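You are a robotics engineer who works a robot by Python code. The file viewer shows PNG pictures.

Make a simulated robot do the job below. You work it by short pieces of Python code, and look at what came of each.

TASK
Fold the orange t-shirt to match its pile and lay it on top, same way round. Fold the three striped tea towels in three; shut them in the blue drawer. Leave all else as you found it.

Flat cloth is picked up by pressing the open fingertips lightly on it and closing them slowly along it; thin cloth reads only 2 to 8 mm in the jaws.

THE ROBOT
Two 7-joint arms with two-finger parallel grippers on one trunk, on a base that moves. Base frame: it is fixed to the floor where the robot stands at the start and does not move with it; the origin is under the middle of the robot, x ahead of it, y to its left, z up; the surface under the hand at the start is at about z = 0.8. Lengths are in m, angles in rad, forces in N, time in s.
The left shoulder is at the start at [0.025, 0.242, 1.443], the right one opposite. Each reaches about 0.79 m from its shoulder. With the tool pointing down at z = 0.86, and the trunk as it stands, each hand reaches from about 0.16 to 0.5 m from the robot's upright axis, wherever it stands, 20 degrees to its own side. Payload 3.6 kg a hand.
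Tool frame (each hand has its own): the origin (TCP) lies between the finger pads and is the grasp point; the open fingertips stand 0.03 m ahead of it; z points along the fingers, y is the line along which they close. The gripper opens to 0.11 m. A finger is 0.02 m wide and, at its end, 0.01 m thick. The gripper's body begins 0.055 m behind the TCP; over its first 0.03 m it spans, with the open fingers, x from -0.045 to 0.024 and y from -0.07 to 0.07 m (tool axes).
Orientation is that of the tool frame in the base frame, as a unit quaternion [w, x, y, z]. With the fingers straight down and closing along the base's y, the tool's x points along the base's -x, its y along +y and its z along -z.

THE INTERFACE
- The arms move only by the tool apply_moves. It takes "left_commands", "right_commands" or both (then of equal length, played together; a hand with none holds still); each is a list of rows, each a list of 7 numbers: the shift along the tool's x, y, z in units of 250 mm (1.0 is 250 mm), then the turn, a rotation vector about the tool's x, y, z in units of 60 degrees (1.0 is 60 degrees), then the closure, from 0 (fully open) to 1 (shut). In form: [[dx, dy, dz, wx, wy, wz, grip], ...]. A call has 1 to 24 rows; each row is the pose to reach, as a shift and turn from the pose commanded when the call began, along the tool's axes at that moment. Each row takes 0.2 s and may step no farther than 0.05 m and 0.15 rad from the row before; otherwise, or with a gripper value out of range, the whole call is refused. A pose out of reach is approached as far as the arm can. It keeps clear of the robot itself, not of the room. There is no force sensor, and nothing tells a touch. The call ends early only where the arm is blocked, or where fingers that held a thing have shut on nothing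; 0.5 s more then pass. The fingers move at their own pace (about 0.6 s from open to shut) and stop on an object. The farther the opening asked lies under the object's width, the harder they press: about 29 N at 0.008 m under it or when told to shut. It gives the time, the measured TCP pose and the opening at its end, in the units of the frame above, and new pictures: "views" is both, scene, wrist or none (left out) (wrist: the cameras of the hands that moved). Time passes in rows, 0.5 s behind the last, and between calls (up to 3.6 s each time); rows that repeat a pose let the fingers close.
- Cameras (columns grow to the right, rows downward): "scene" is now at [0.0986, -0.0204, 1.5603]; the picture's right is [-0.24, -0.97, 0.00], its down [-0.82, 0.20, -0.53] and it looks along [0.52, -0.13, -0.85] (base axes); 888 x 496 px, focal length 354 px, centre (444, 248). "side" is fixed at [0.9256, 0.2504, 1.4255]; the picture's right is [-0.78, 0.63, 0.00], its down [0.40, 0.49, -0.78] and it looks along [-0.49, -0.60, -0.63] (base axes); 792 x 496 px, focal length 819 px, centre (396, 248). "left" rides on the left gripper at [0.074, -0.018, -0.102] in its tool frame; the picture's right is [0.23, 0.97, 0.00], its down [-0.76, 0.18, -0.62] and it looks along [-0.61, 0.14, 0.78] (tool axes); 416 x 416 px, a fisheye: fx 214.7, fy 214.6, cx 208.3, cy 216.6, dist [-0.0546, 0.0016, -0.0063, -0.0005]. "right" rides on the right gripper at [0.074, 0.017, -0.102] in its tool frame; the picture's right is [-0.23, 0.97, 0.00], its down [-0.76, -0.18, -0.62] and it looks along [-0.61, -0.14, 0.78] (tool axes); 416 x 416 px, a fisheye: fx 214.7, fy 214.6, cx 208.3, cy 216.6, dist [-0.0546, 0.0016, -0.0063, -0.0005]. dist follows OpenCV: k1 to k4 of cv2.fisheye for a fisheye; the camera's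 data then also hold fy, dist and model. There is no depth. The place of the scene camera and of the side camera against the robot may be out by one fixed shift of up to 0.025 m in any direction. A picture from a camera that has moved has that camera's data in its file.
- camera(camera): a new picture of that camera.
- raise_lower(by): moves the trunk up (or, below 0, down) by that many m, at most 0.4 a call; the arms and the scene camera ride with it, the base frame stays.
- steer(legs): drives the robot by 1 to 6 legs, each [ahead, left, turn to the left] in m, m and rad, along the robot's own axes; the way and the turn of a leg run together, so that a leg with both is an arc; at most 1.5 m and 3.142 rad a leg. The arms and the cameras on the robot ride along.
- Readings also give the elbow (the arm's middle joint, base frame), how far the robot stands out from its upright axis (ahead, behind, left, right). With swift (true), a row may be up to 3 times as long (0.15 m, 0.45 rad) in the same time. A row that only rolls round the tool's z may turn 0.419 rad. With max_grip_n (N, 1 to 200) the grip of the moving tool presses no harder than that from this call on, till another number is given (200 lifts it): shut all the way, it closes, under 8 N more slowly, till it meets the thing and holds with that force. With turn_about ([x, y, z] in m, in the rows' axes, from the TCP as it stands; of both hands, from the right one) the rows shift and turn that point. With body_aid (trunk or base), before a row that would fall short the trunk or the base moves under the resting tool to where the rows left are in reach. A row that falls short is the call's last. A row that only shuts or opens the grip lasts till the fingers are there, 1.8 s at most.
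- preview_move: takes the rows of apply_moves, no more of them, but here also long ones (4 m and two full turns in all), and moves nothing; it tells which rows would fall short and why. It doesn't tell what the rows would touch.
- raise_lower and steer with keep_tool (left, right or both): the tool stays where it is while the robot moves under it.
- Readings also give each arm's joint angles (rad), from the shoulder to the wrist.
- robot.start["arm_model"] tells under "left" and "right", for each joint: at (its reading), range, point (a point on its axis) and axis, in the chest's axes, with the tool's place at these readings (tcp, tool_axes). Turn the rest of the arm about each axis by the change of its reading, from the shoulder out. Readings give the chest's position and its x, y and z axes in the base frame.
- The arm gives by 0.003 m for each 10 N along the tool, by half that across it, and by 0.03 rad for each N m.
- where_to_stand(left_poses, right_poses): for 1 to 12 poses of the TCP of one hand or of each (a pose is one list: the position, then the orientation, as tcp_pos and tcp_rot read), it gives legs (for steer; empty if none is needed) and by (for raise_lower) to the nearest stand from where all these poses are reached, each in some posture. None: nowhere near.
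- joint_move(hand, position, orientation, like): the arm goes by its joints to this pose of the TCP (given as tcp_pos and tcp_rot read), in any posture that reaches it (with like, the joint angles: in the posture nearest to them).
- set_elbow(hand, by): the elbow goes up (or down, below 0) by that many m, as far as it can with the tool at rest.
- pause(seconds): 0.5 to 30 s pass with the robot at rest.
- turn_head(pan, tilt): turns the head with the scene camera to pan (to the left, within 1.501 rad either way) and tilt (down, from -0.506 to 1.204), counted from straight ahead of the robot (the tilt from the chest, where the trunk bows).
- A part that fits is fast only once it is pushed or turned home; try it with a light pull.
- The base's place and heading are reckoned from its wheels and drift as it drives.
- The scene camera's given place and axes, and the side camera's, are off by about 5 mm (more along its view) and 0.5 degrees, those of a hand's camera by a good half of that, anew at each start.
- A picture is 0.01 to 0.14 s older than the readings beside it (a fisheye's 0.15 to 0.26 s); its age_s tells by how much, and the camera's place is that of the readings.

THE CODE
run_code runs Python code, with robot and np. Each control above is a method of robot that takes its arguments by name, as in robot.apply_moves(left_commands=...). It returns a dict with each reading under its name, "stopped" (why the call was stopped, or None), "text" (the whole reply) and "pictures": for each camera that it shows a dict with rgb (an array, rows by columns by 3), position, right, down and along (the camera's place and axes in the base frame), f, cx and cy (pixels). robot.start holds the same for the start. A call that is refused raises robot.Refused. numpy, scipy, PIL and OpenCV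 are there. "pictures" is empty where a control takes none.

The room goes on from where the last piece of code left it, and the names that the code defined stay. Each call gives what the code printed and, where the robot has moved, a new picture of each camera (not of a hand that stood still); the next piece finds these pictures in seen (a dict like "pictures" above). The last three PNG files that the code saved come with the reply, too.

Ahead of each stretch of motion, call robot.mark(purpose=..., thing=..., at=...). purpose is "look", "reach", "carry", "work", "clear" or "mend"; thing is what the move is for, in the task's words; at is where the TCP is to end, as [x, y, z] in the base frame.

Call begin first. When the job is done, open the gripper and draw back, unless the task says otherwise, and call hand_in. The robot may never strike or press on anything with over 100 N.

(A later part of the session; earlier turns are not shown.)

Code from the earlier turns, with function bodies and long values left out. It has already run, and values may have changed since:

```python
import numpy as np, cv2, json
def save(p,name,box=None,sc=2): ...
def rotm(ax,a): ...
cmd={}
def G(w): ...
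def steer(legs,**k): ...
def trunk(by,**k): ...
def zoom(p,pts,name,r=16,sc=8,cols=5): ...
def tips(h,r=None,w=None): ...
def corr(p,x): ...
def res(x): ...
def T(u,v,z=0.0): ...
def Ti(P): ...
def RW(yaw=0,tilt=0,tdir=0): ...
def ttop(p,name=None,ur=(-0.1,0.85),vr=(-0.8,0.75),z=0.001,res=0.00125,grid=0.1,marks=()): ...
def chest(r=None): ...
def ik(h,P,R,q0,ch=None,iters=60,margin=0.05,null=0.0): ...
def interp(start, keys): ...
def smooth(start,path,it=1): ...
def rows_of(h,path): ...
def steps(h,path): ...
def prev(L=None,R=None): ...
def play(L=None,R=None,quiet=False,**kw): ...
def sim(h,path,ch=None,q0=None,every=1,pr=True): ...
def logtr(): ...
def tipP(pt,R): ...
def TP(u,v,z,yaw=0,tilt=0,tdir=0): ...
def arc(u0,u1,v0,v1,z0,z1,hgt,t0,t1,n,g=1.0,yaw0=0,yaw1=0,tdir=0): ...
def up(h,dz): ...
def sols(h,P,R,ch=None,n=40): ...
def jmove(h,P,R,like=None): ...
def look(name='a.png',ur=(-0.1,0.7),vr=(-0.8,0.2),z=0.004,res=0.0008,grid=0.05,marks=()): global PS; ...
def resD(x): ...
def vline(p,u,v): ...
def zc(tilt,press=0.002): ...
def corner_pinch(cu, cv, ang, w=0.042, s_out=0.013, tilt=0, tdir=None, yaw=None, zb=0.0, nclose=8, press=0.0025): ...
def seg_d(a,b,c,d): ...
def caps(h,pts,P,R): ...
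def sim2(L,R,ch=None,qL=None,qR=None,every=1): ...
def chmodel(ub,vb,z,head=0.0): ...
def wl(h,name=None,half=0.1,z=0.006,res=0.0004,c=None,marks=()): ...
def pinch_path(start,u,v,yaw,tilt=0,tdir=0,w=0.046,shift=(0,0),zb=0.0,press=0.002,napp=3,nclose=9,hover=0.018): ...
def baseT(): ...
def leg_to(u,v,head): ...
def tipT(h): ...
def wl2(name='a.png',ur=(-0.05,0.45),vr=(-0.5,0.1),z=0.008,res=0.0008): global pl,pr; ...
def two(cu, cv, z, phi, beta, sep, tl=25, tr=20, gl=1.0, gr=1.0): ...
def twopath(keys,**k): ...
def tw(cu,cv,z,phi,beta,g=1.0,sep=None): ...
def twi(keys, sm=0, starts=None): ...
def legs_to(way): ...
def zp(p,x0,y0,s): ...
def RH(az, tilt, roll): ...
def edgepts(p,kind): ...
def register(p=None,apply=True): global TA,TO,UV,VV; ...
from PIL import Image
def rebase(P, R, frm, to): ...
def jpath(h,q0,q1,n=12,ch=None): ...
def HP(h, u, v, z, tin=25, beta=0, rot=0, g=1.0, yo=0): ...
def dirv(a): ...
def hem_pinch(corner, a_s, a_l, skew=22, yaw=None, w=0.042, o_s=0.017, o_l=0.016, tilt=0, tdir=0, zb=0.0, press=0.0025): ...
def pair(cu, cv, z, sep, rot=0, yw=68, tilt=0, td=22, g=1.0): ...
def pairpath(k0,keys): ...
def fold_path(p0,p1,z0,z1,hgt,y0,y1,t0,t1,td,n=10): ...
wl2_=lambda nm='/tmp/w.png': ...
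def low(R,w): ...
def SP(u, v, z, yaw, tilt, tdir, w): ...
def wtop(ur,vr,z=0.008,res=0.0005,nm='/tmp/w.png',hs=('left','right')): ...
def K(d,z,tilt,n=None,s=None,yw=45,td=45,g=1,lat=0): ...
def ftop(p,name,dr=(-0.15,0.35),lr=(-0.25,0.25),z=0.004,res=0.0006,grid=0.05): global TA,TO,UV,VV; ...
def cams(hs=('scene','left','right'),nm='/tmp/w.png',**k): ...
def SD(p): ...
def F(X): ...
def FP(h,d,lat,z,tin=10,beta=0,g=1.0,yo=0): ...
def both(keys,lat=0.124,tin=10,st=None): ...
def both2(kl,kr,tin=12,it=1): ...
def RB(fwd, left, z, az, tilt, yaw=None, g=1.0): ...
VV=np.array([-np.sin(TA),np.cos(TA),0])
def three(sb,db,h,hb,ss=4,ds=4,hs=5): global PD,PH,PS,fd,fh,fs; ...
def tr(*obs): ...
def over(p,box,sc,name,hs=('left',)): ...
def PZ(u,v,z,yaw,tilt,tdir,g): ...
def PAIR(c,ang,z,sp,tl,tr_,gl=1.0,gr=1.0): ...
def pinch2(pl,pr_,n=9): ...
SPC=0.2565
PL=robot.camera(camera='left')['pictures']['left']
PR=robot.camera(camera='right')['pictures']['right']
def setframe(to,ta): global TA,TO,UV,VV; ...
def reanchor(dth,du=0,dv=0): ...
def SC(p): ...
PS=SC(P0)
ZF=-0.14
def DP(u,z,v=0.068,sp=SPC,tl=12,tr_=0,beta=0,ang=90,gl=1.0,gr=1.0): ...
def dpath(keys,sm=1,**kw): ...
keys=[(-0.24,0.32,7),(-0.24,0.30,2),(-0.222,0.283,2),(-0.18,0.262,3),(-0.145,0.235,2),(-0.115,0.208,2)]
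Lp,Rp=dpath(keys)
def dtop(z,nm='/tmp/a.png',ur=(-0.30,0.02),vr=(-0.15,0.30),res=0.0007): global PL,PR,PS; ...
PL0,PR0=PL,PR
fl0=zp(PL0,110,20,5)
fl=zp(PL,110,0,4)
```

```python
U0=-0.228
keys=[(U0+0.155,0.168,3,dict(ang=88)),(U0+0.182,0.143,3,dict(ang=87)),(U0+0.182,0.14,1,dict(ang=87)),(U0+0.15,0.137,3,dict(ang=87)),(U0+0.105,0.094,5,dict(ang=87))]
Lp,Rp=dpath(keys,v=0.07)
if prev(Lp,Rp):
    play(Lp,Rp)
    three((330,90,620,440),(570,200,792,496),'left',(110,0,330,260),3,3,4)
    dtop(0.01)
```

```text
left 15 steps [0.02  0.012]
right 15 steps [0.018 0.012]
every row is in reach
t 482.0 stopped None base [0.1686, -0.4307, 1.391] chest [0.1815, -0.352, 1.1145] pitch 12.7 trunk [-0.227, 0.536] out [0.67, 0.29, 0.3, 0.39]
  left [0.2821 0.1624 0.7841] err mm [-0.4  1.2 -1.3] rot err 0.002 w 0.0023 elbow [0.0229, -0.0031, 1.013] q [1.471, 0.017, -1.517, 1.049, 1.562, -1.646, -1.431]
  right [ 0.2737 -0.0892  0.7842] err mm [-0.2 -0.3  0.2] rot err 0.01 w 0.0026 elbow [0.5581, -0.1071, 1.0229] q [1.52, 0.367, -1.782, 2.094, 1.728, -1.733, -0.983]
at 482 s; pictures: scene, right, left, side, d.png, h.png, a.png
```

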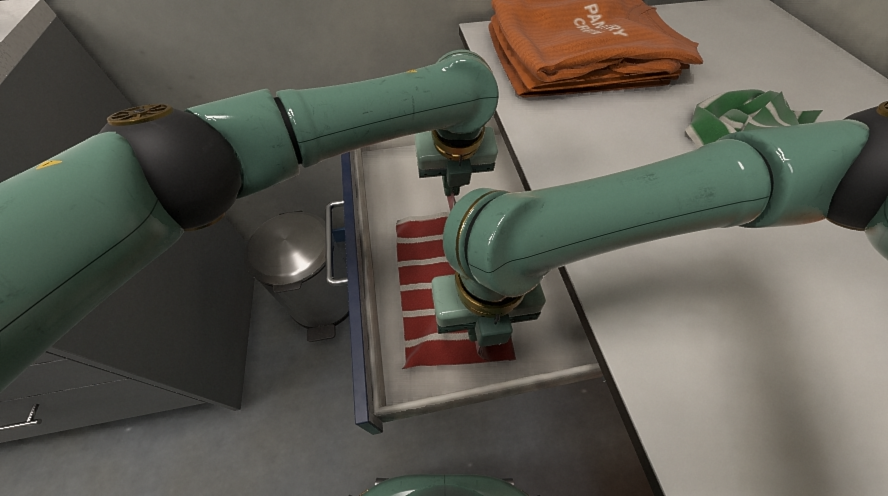

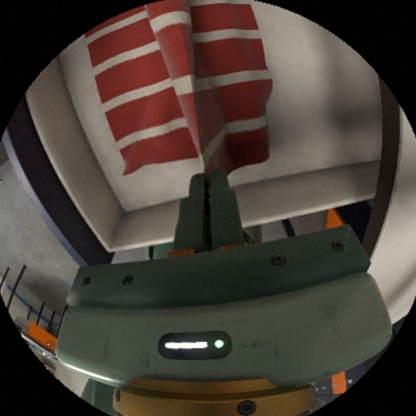

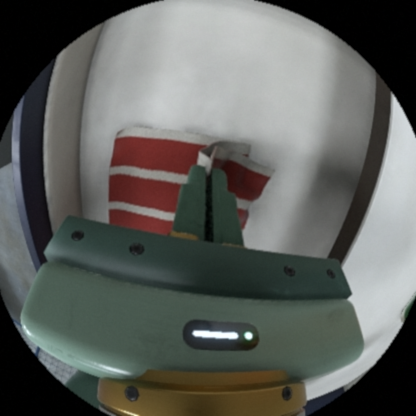

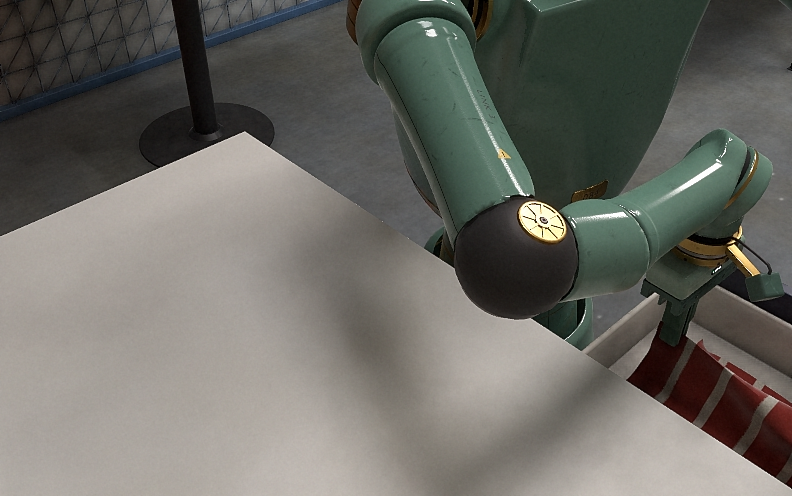

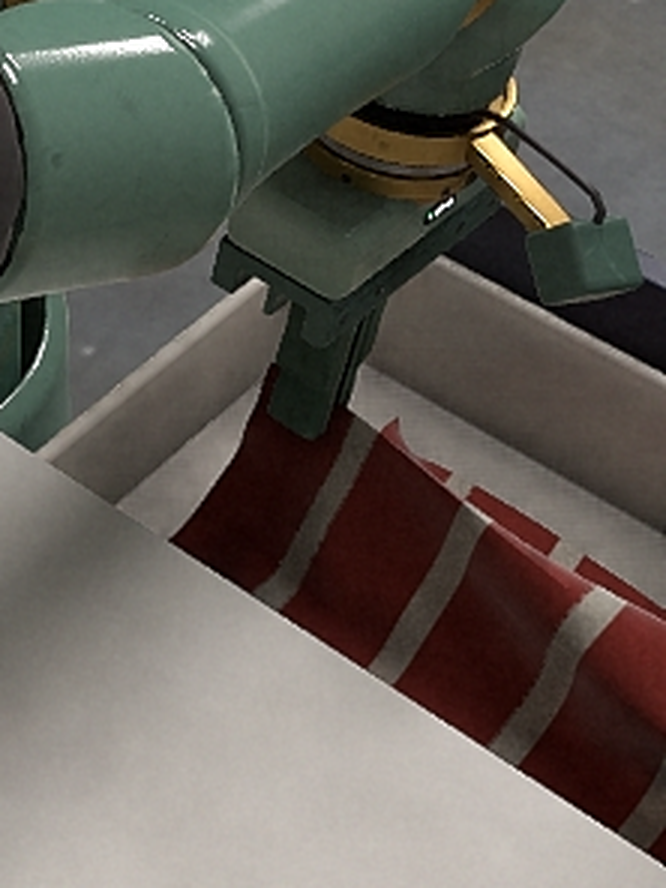

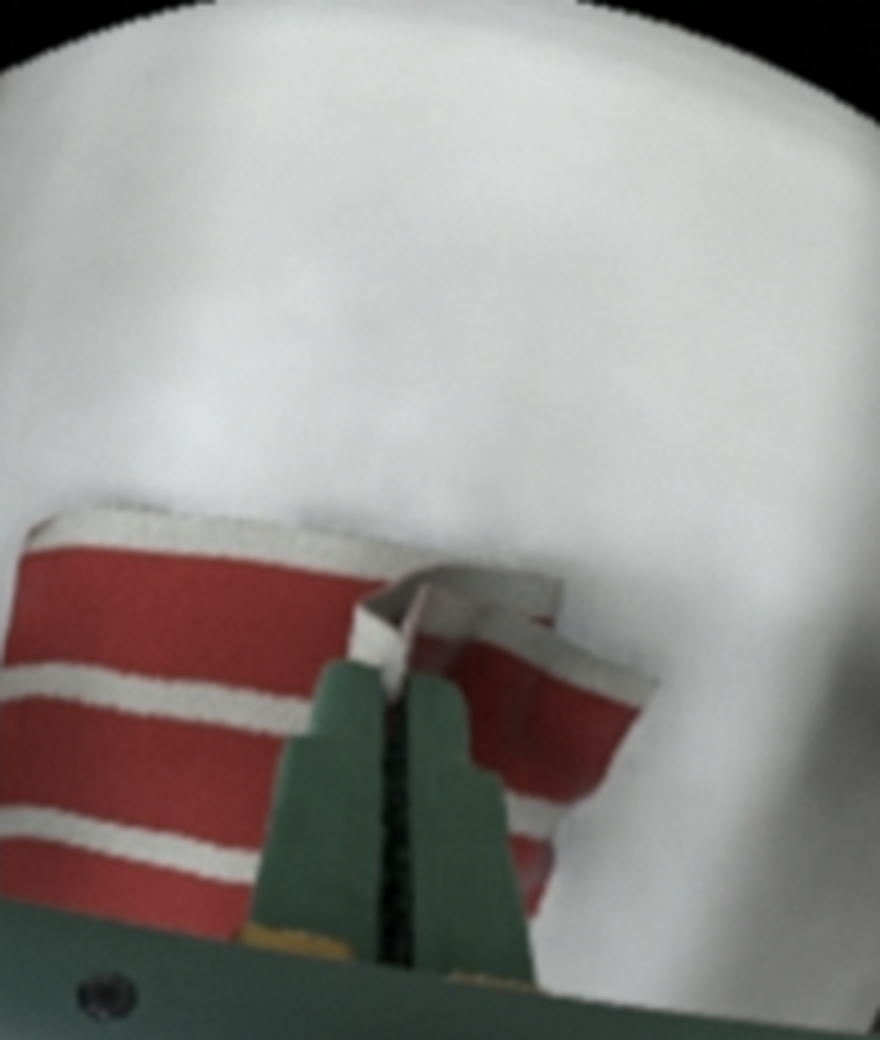

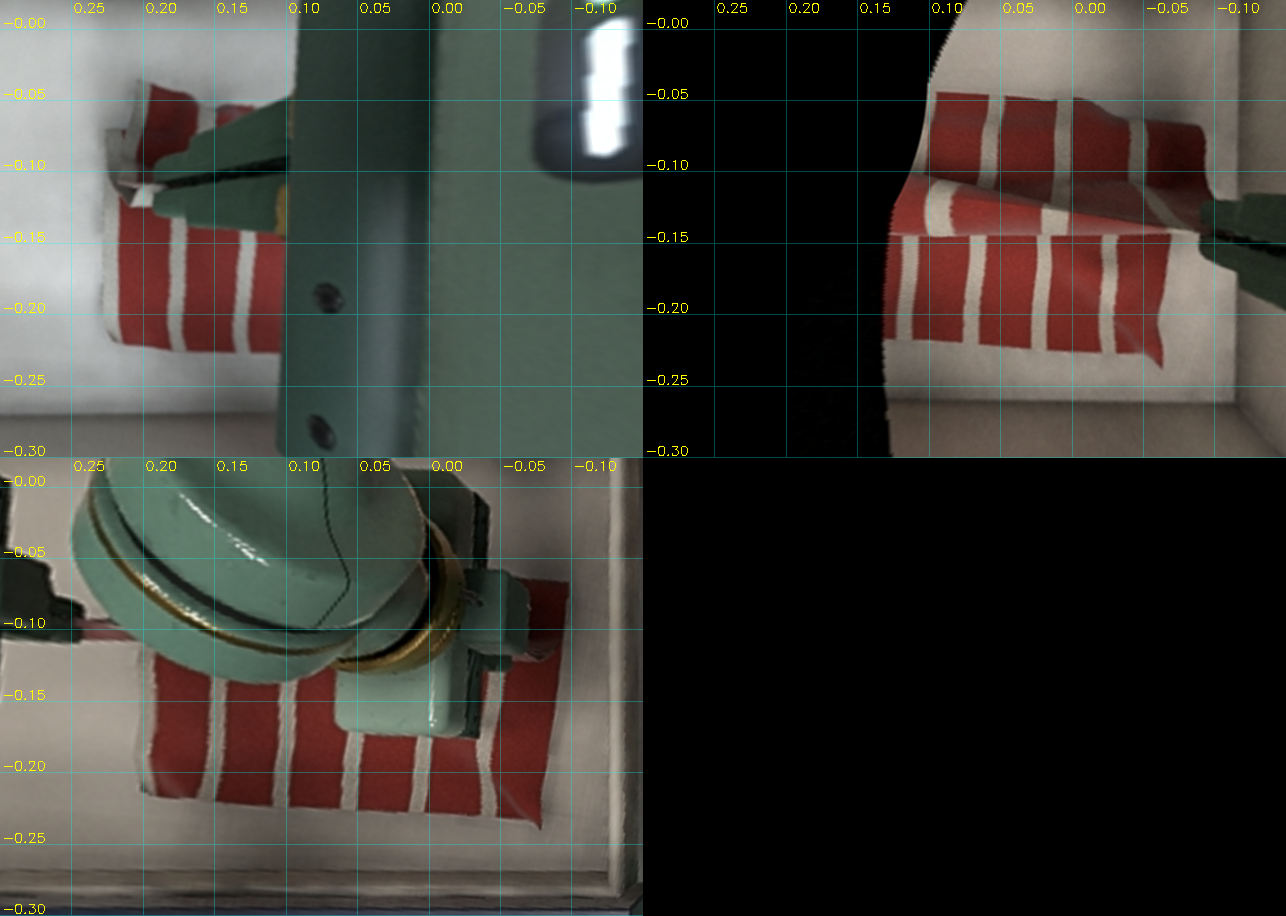

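```python
save(PR,'/tmp/r.png',(170,0,320,210),6); save(PS,'/tmp/s.png',(440,310,550,380),9)
```

```text
at 482 s; pictures: r.png, s.png
```

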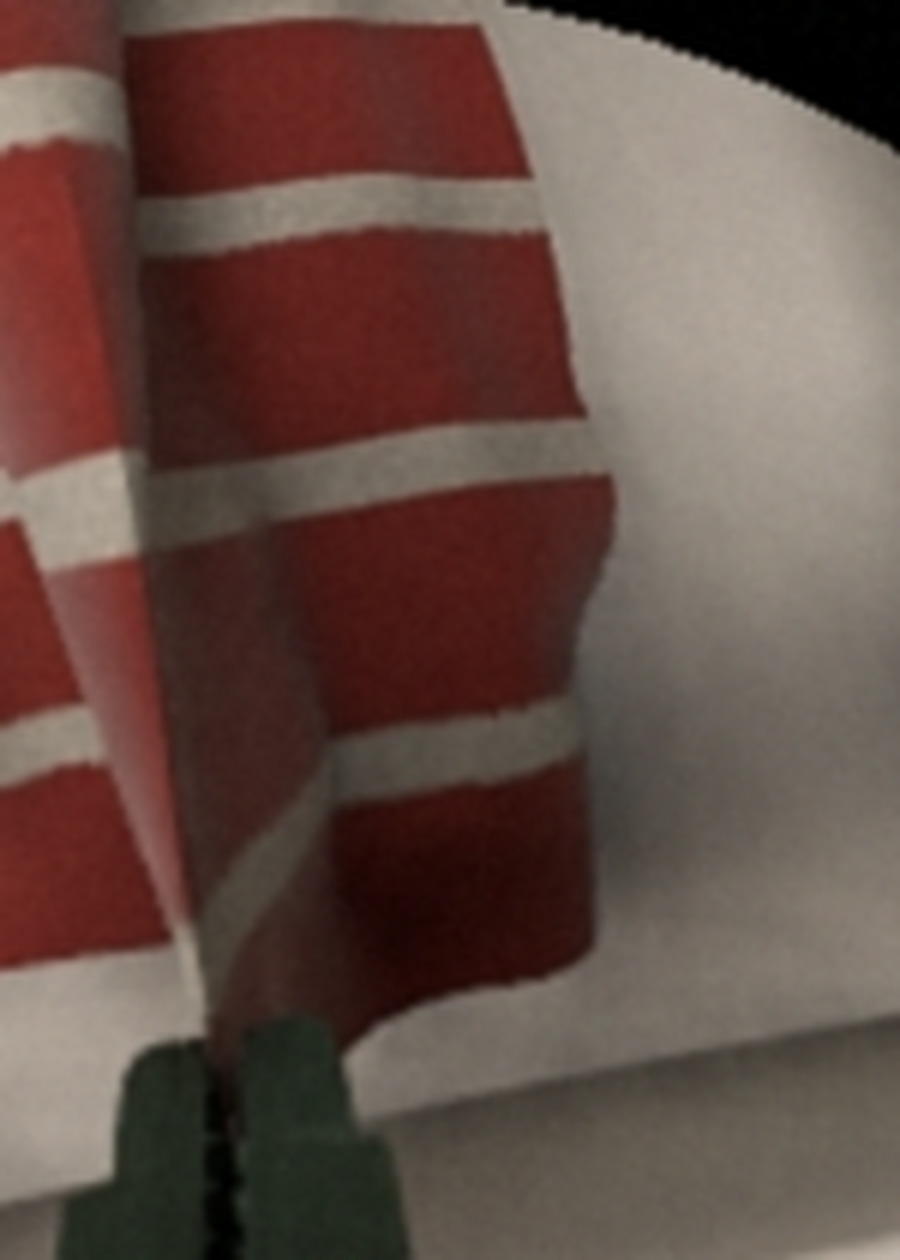

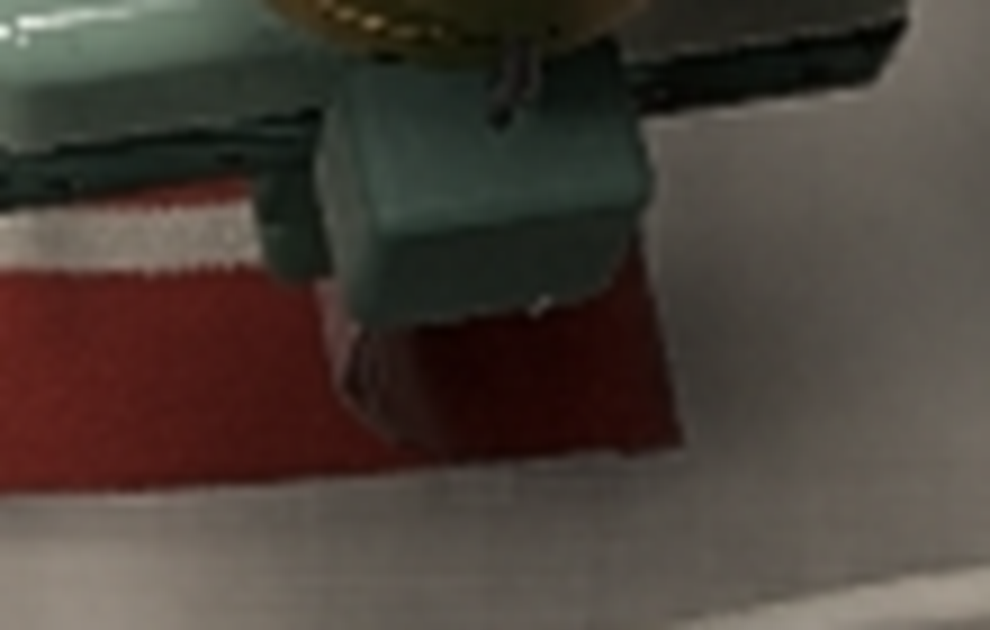

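```python
keys=[(U0+0.065,0.058,4,dict(ang=87)),(U0+0.03,0.02,4,dict(ang=87))]
Lp,Rp=dpath(keys,v=0.07)
if prev(Lp,Rp):
    play(Lp,Rp)
    three((330,170,620,440),(570,230,792,496),'right',(80,0,416,230),4,3,3)
    dtop(0.012)
```

```text
left 8 steps [0.013 0.   ]
right 8 steps [0.013 0.   ]
every row is in reach
t 483.9 stopped None base [0.1686, -0.4307, 1.391] chest [0.1813, -0.352, 1.114] pitch 12.8 trunk [-0.227, 0.536] out [0.66, 0.29, 0.34, 0.31]
  left [0.2061 0.161  0.7106] err mm [-1.4  1.1 -0.8] rot err 0.003 w 0.0023 elbow [-0.0421, -0.007, 0.9781] q [1.356, 0.22, -1.578, 1.189, 1.424, -1.475, -1.496]
  right [ 0.1984 -0.0904  0.7094] err mm [-0.5 -0.2 -0.6] rot err 0.011 w 0.0026 elbow [0.4789, -0.103, 0.9669] q [1.342, 0.112, -1.838, 1.794, 1.564, -1.669, -0.998]
at 484 s; pictures: scene, right, left, side, d.png, h.png, a.png
```

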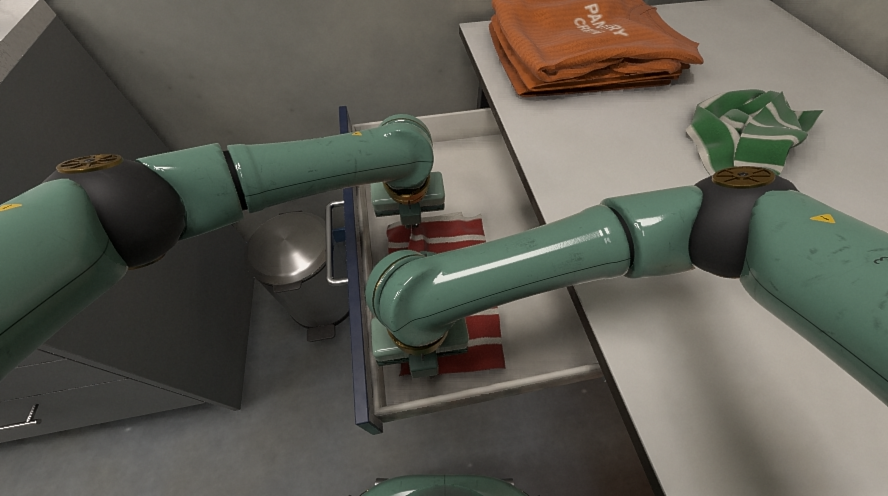

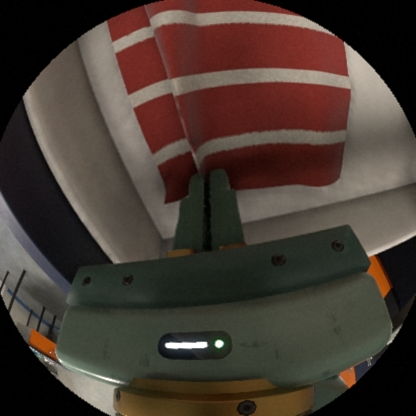

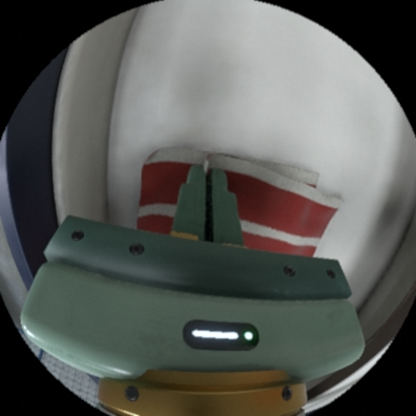

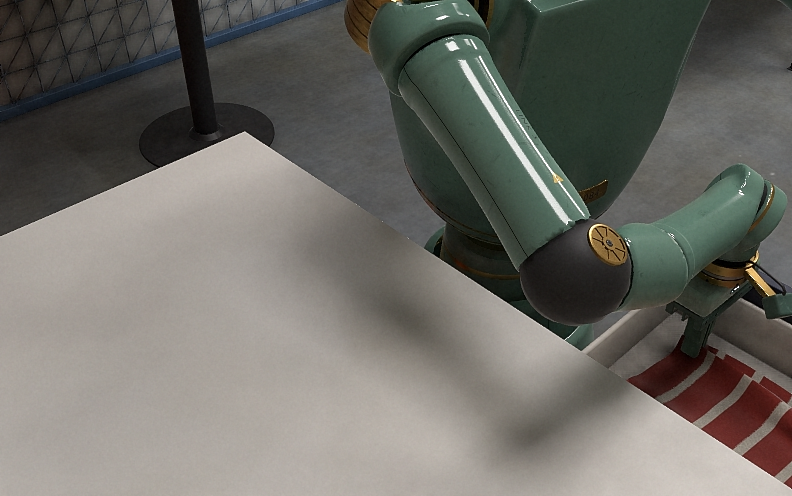

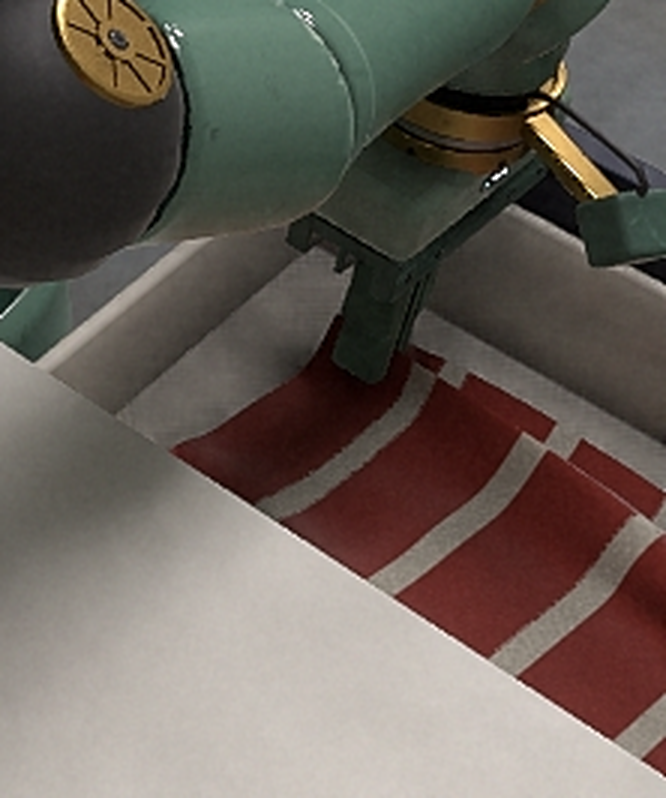

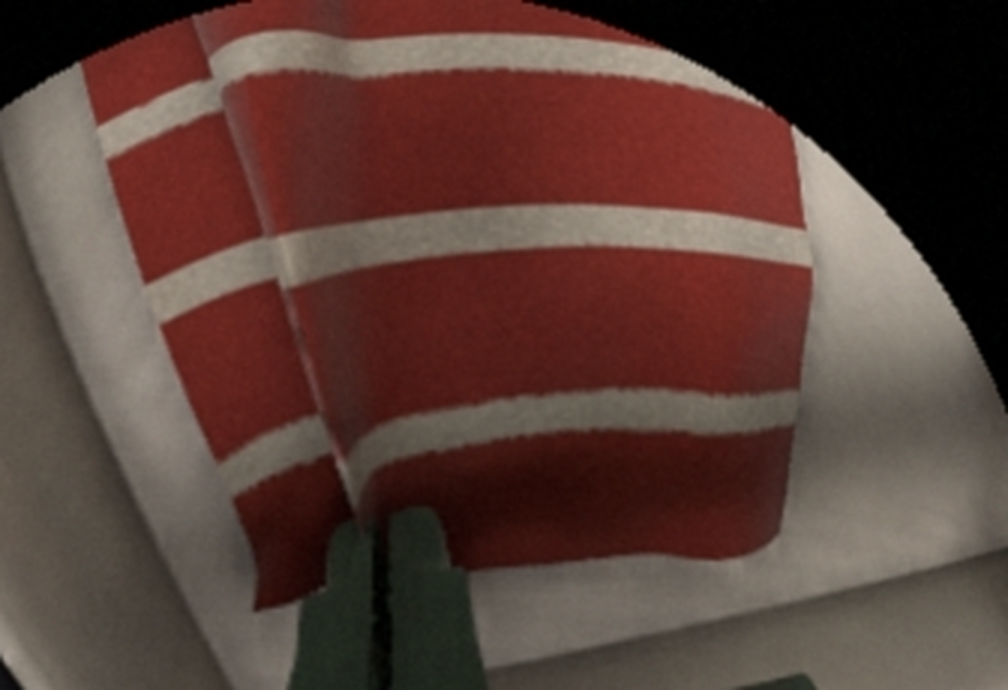

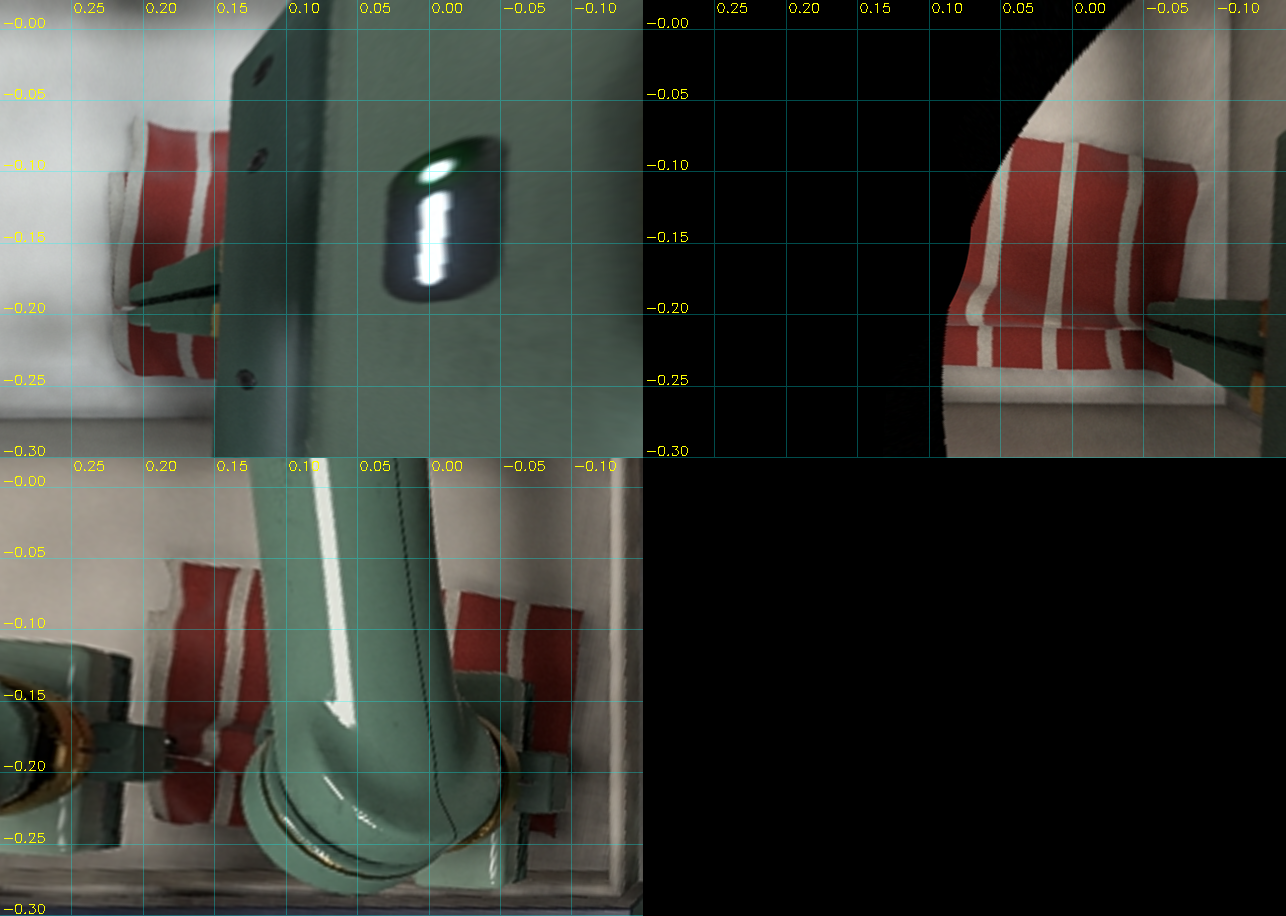

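```python
save(PL,'/tmp/l.png',(125,130,365,250),5); save(PS,'/tmp/s.png',(375,195,500,260),9); save(PS,'/tmp/s2.png',(385,320,520,390),9)
print(Ti(PL['position']),Ti(PS['position']),tipT('left'),tipT('right'))
```

```text
[-0.20695116  0.24465498  0.0262    ] [-0.19924872 -0.22045671  0.42119945] [-0.19128791  0.19807424 -0.11792088] [-0.20471209 -0.05807424 -0.12      ]
at 484 s; pictures: l.png, s.png, s2.png
```

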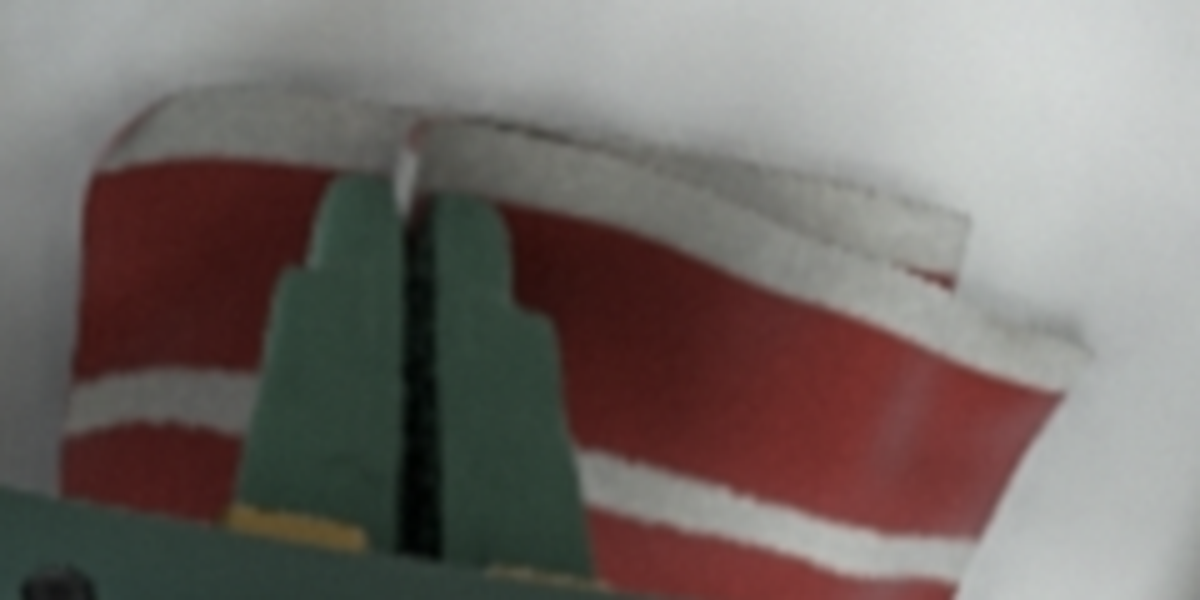

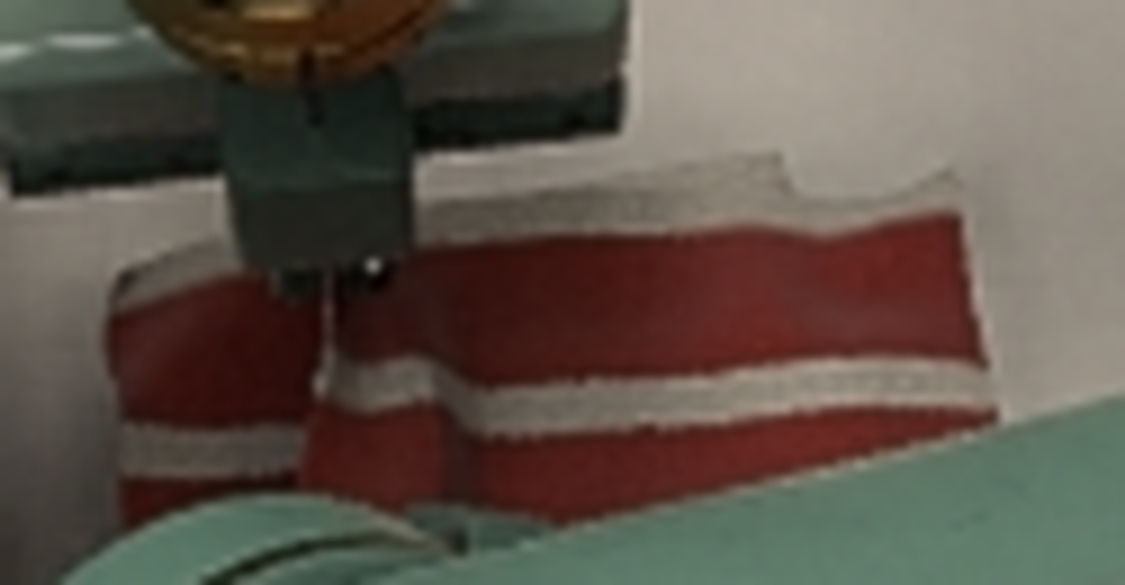

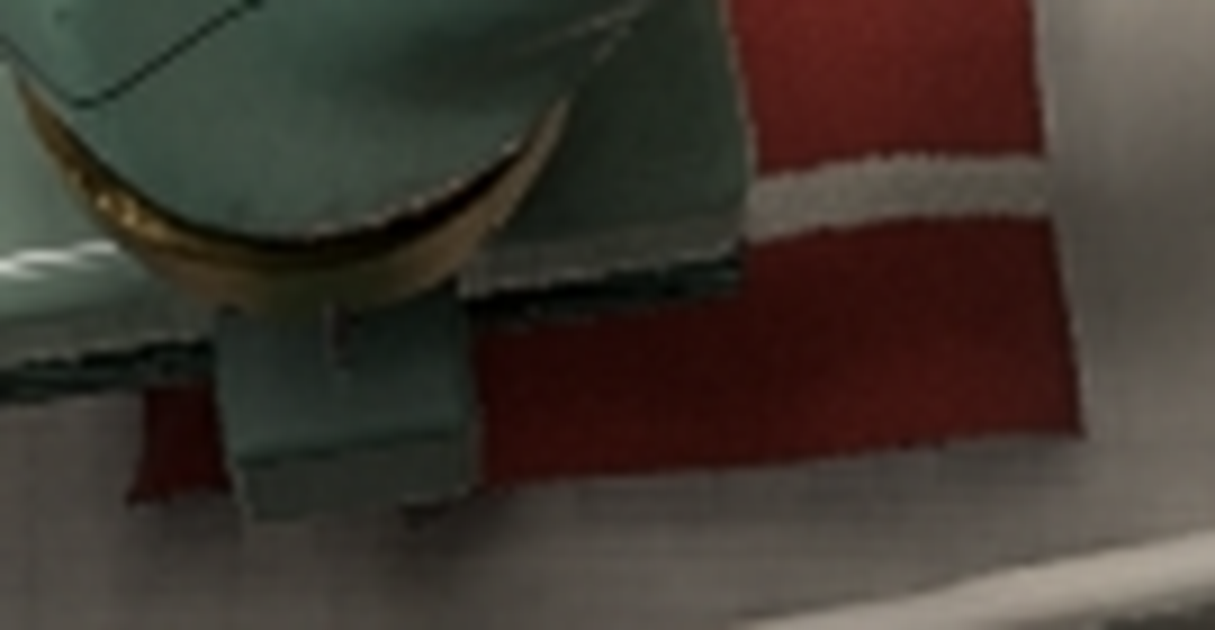

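```python
keys=[(-0.165,0.07,3,dict(ang=88)),(-0.125,0.135,4,dict(ang=90)),(-0.10,0.185,3,dict(ang=92)),(-0.075,0.188,3,dict(ang=93)),(-0.06,0.168,2,dict(ang=92))]
Lp,Rp=dpath(keys,v=0.07)
if prev(Lp,Rp):
    robot.mark(purpose='mend',thing='red striped tea towel, re-lay the first crease',at=list(Rp[-1][0]))
    play(Lp,Rp)
    three((330,170,620,440),(570,130,792,496),'right',(80,0,416,230),4,3,3)
    dtop(0.002)
```

```text
left 15 steps [0.02  0.012]
right 15 steps [0.02  0.012]
every row is in reach
t 487.4 stopped None base [0.1686, -0.4306, 1.391] chest [0.1816, -0.3522, 1.1152] pitch 12.7 trunk [-0.227, 0.536] out [0.68, 0.29, 0.3, 0.47]
  left [0.334  0.1642 0.8578] err mm [-0.8  1.9 -1.6] rot err 0.005 w 0.0023 elbow [0.0813, -0.013, 1.058] q [1.606, -0.175, -1.47, 0.833, 1.698, -1.78, -1.342]
  right [ 0.3482 -0.0873  0.8583] err mm [0.1 0.4 0.3] rot err 0.009 w 0.0026 elbow [0.6299, -0.1442, 1.0771] q [1.676, 0.641, -1.684, 2.274, 1.951, -1.801, -1.168]
at 488 s; pictures: scene, right, left, side, d.png, h.png, a.png
```

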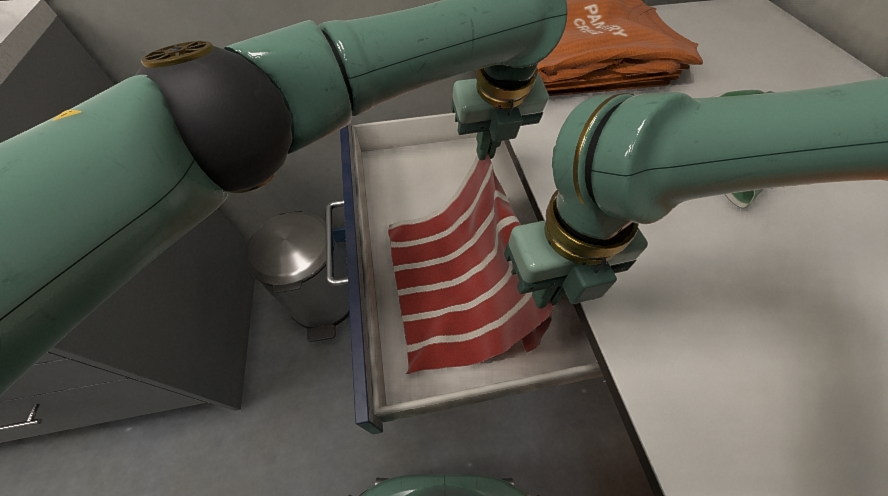

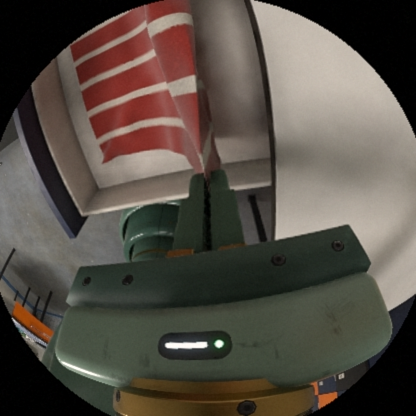

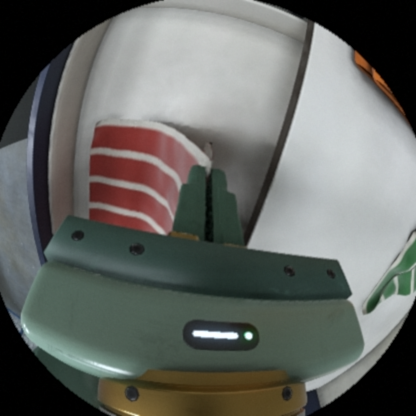

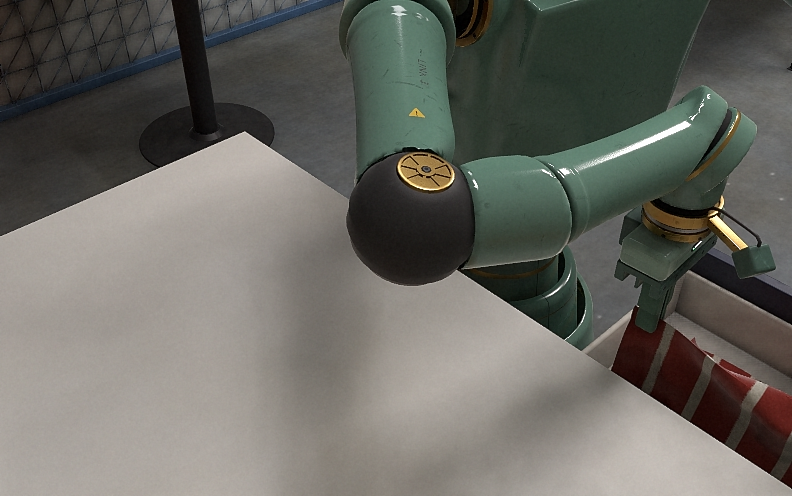

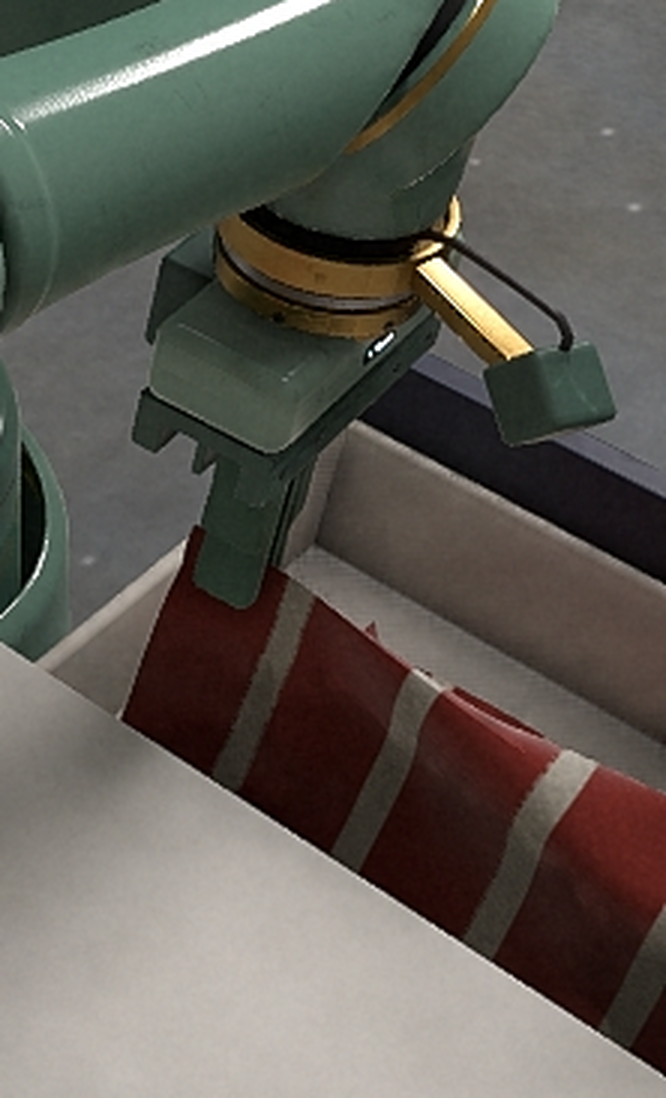

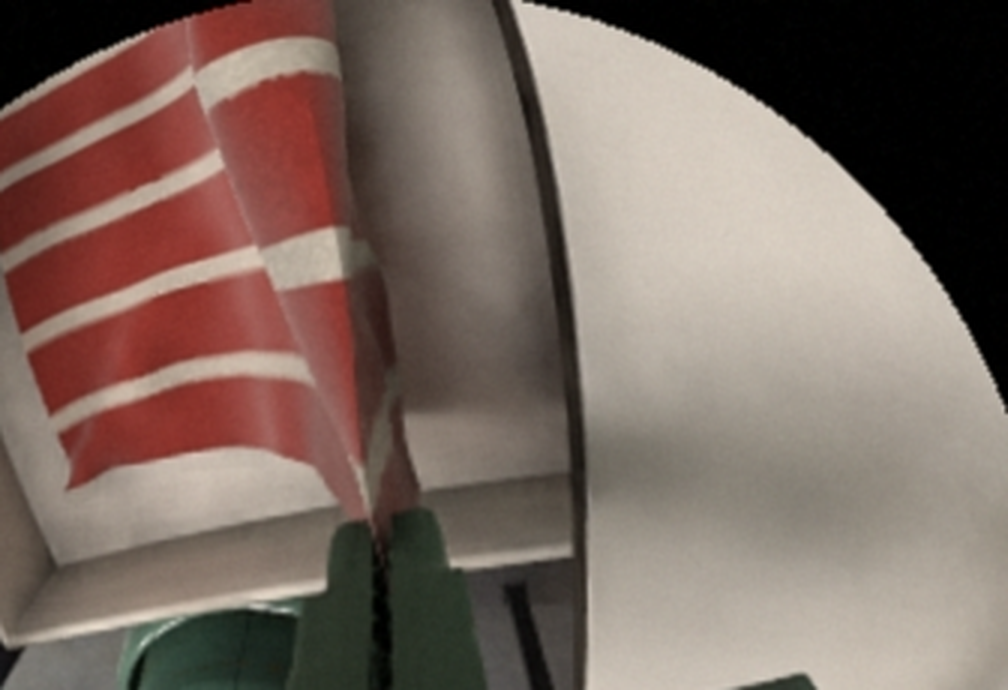

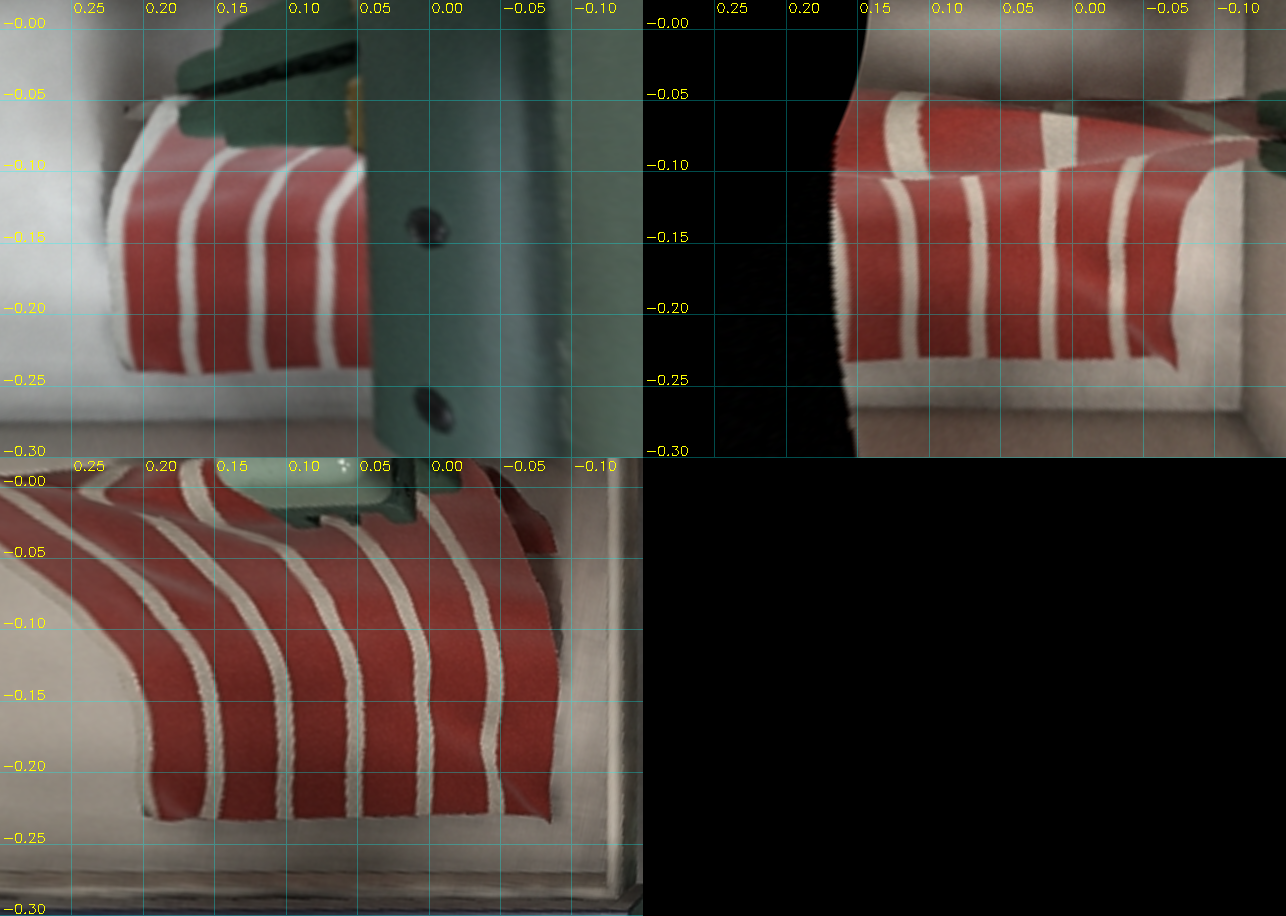

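```python
U0=-0.2345
keys=[(U0+0.148,0.161,3,dict(ang=92)),(U0+0.105,0.12,4,dict(ang=92,beta=-3)),(U0+0.055,0.07,5,dict(ang=92,beta=-9)),(U0+0.018,0.026,4,dict(ang=92,beta=-14))]
Lp,Rp=dpath(keys,v=0.07)
sim2(Lp,Rp,every=5)
if prev(Lp,Rp):
    robot.mark(purpose='work',thing='red striped tea towel, fold in three in the blue drawer',at=list(Rp[-1][0]))
    play(Lp,Rp)
    three((330,170,620,440),(570,230,792,496),'left',(80,100,416,280),4,3,3)
    dtop(0.008)
```

```text
0 L [ 1.6 -0.1 -1.5  0.9  1.7 -1.8 -1.3] e0.000 [-0.33  0.03  0.26] R [ 1.7  0.6 -1.7  2.3  1.9 -1.8 -1.1] e0.000 [ 0.22 -0.11  0.27] gap 0.085
5 L [ 1.5  0.  -1.5  1.1  1.7 -1.8 -1.3] e0.000 [-0.38  0.04  0.24] R [ 1.6  0.5 -1.7  2.2  1.8 -1.8 -1.1] e0.000 [ 0.18 -0.09  0.24] gap 0.085
10 L [ 1.5  0.1 -1.6  1.1  1.6 -1.8 -1.3] e0.000 [-0.4   0.04  0.21] R [ 1.4  0.4 -1.7  2.1  1.6 -1.7 -1.1] e0.000 [ 0.15 -0.1   0.18] gap 0.085
15 L [ 1.4  0.1 -1.6  1.1  1.5 -1.8 -1.3] e0.000 [-0.41  0.03  0.18] R [ 1.2  0.3 -1.7  1.9  1.4 -1.5 -1.3] e0.000 [ 0.12 -0.12  0.13] gap 0.085
left 16 steps [0.015 0.022]
right 16 steps [0.015 0.022]
every row is in reach
t 492.6 stopped None base [0.1686, -0.4306, 1.391] chest [0.1816, -0.3521, 1.1148] pitch 12.7 trunk [-0.227, 0.536] out [0.66, 0.29, 0.32, 0.36]
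  left [0.1849 0.1607 0.7149] err mm [-0.5  1.1 -1.6] rot err 0.001 w 0.0023 elbow [-0.0109, -0.0059, 0.9881] q [1.398, 0.122, -1.658, 1.073, 1.525, -1.731, -1.33]
  right [ 0.199  -0.0906  0.7146] err mm [ 0.2 -0.3 -0.5] rot err 0.006 w 0.0026 elbow [0.5269, -0.1329, 0.9428] q [1.227, 0.283, -1.714, 1.894, 1.408, -1.473, -1.276]
at 493 s; pictures: scene, right, left, side, d.png, h.png, a.png
```

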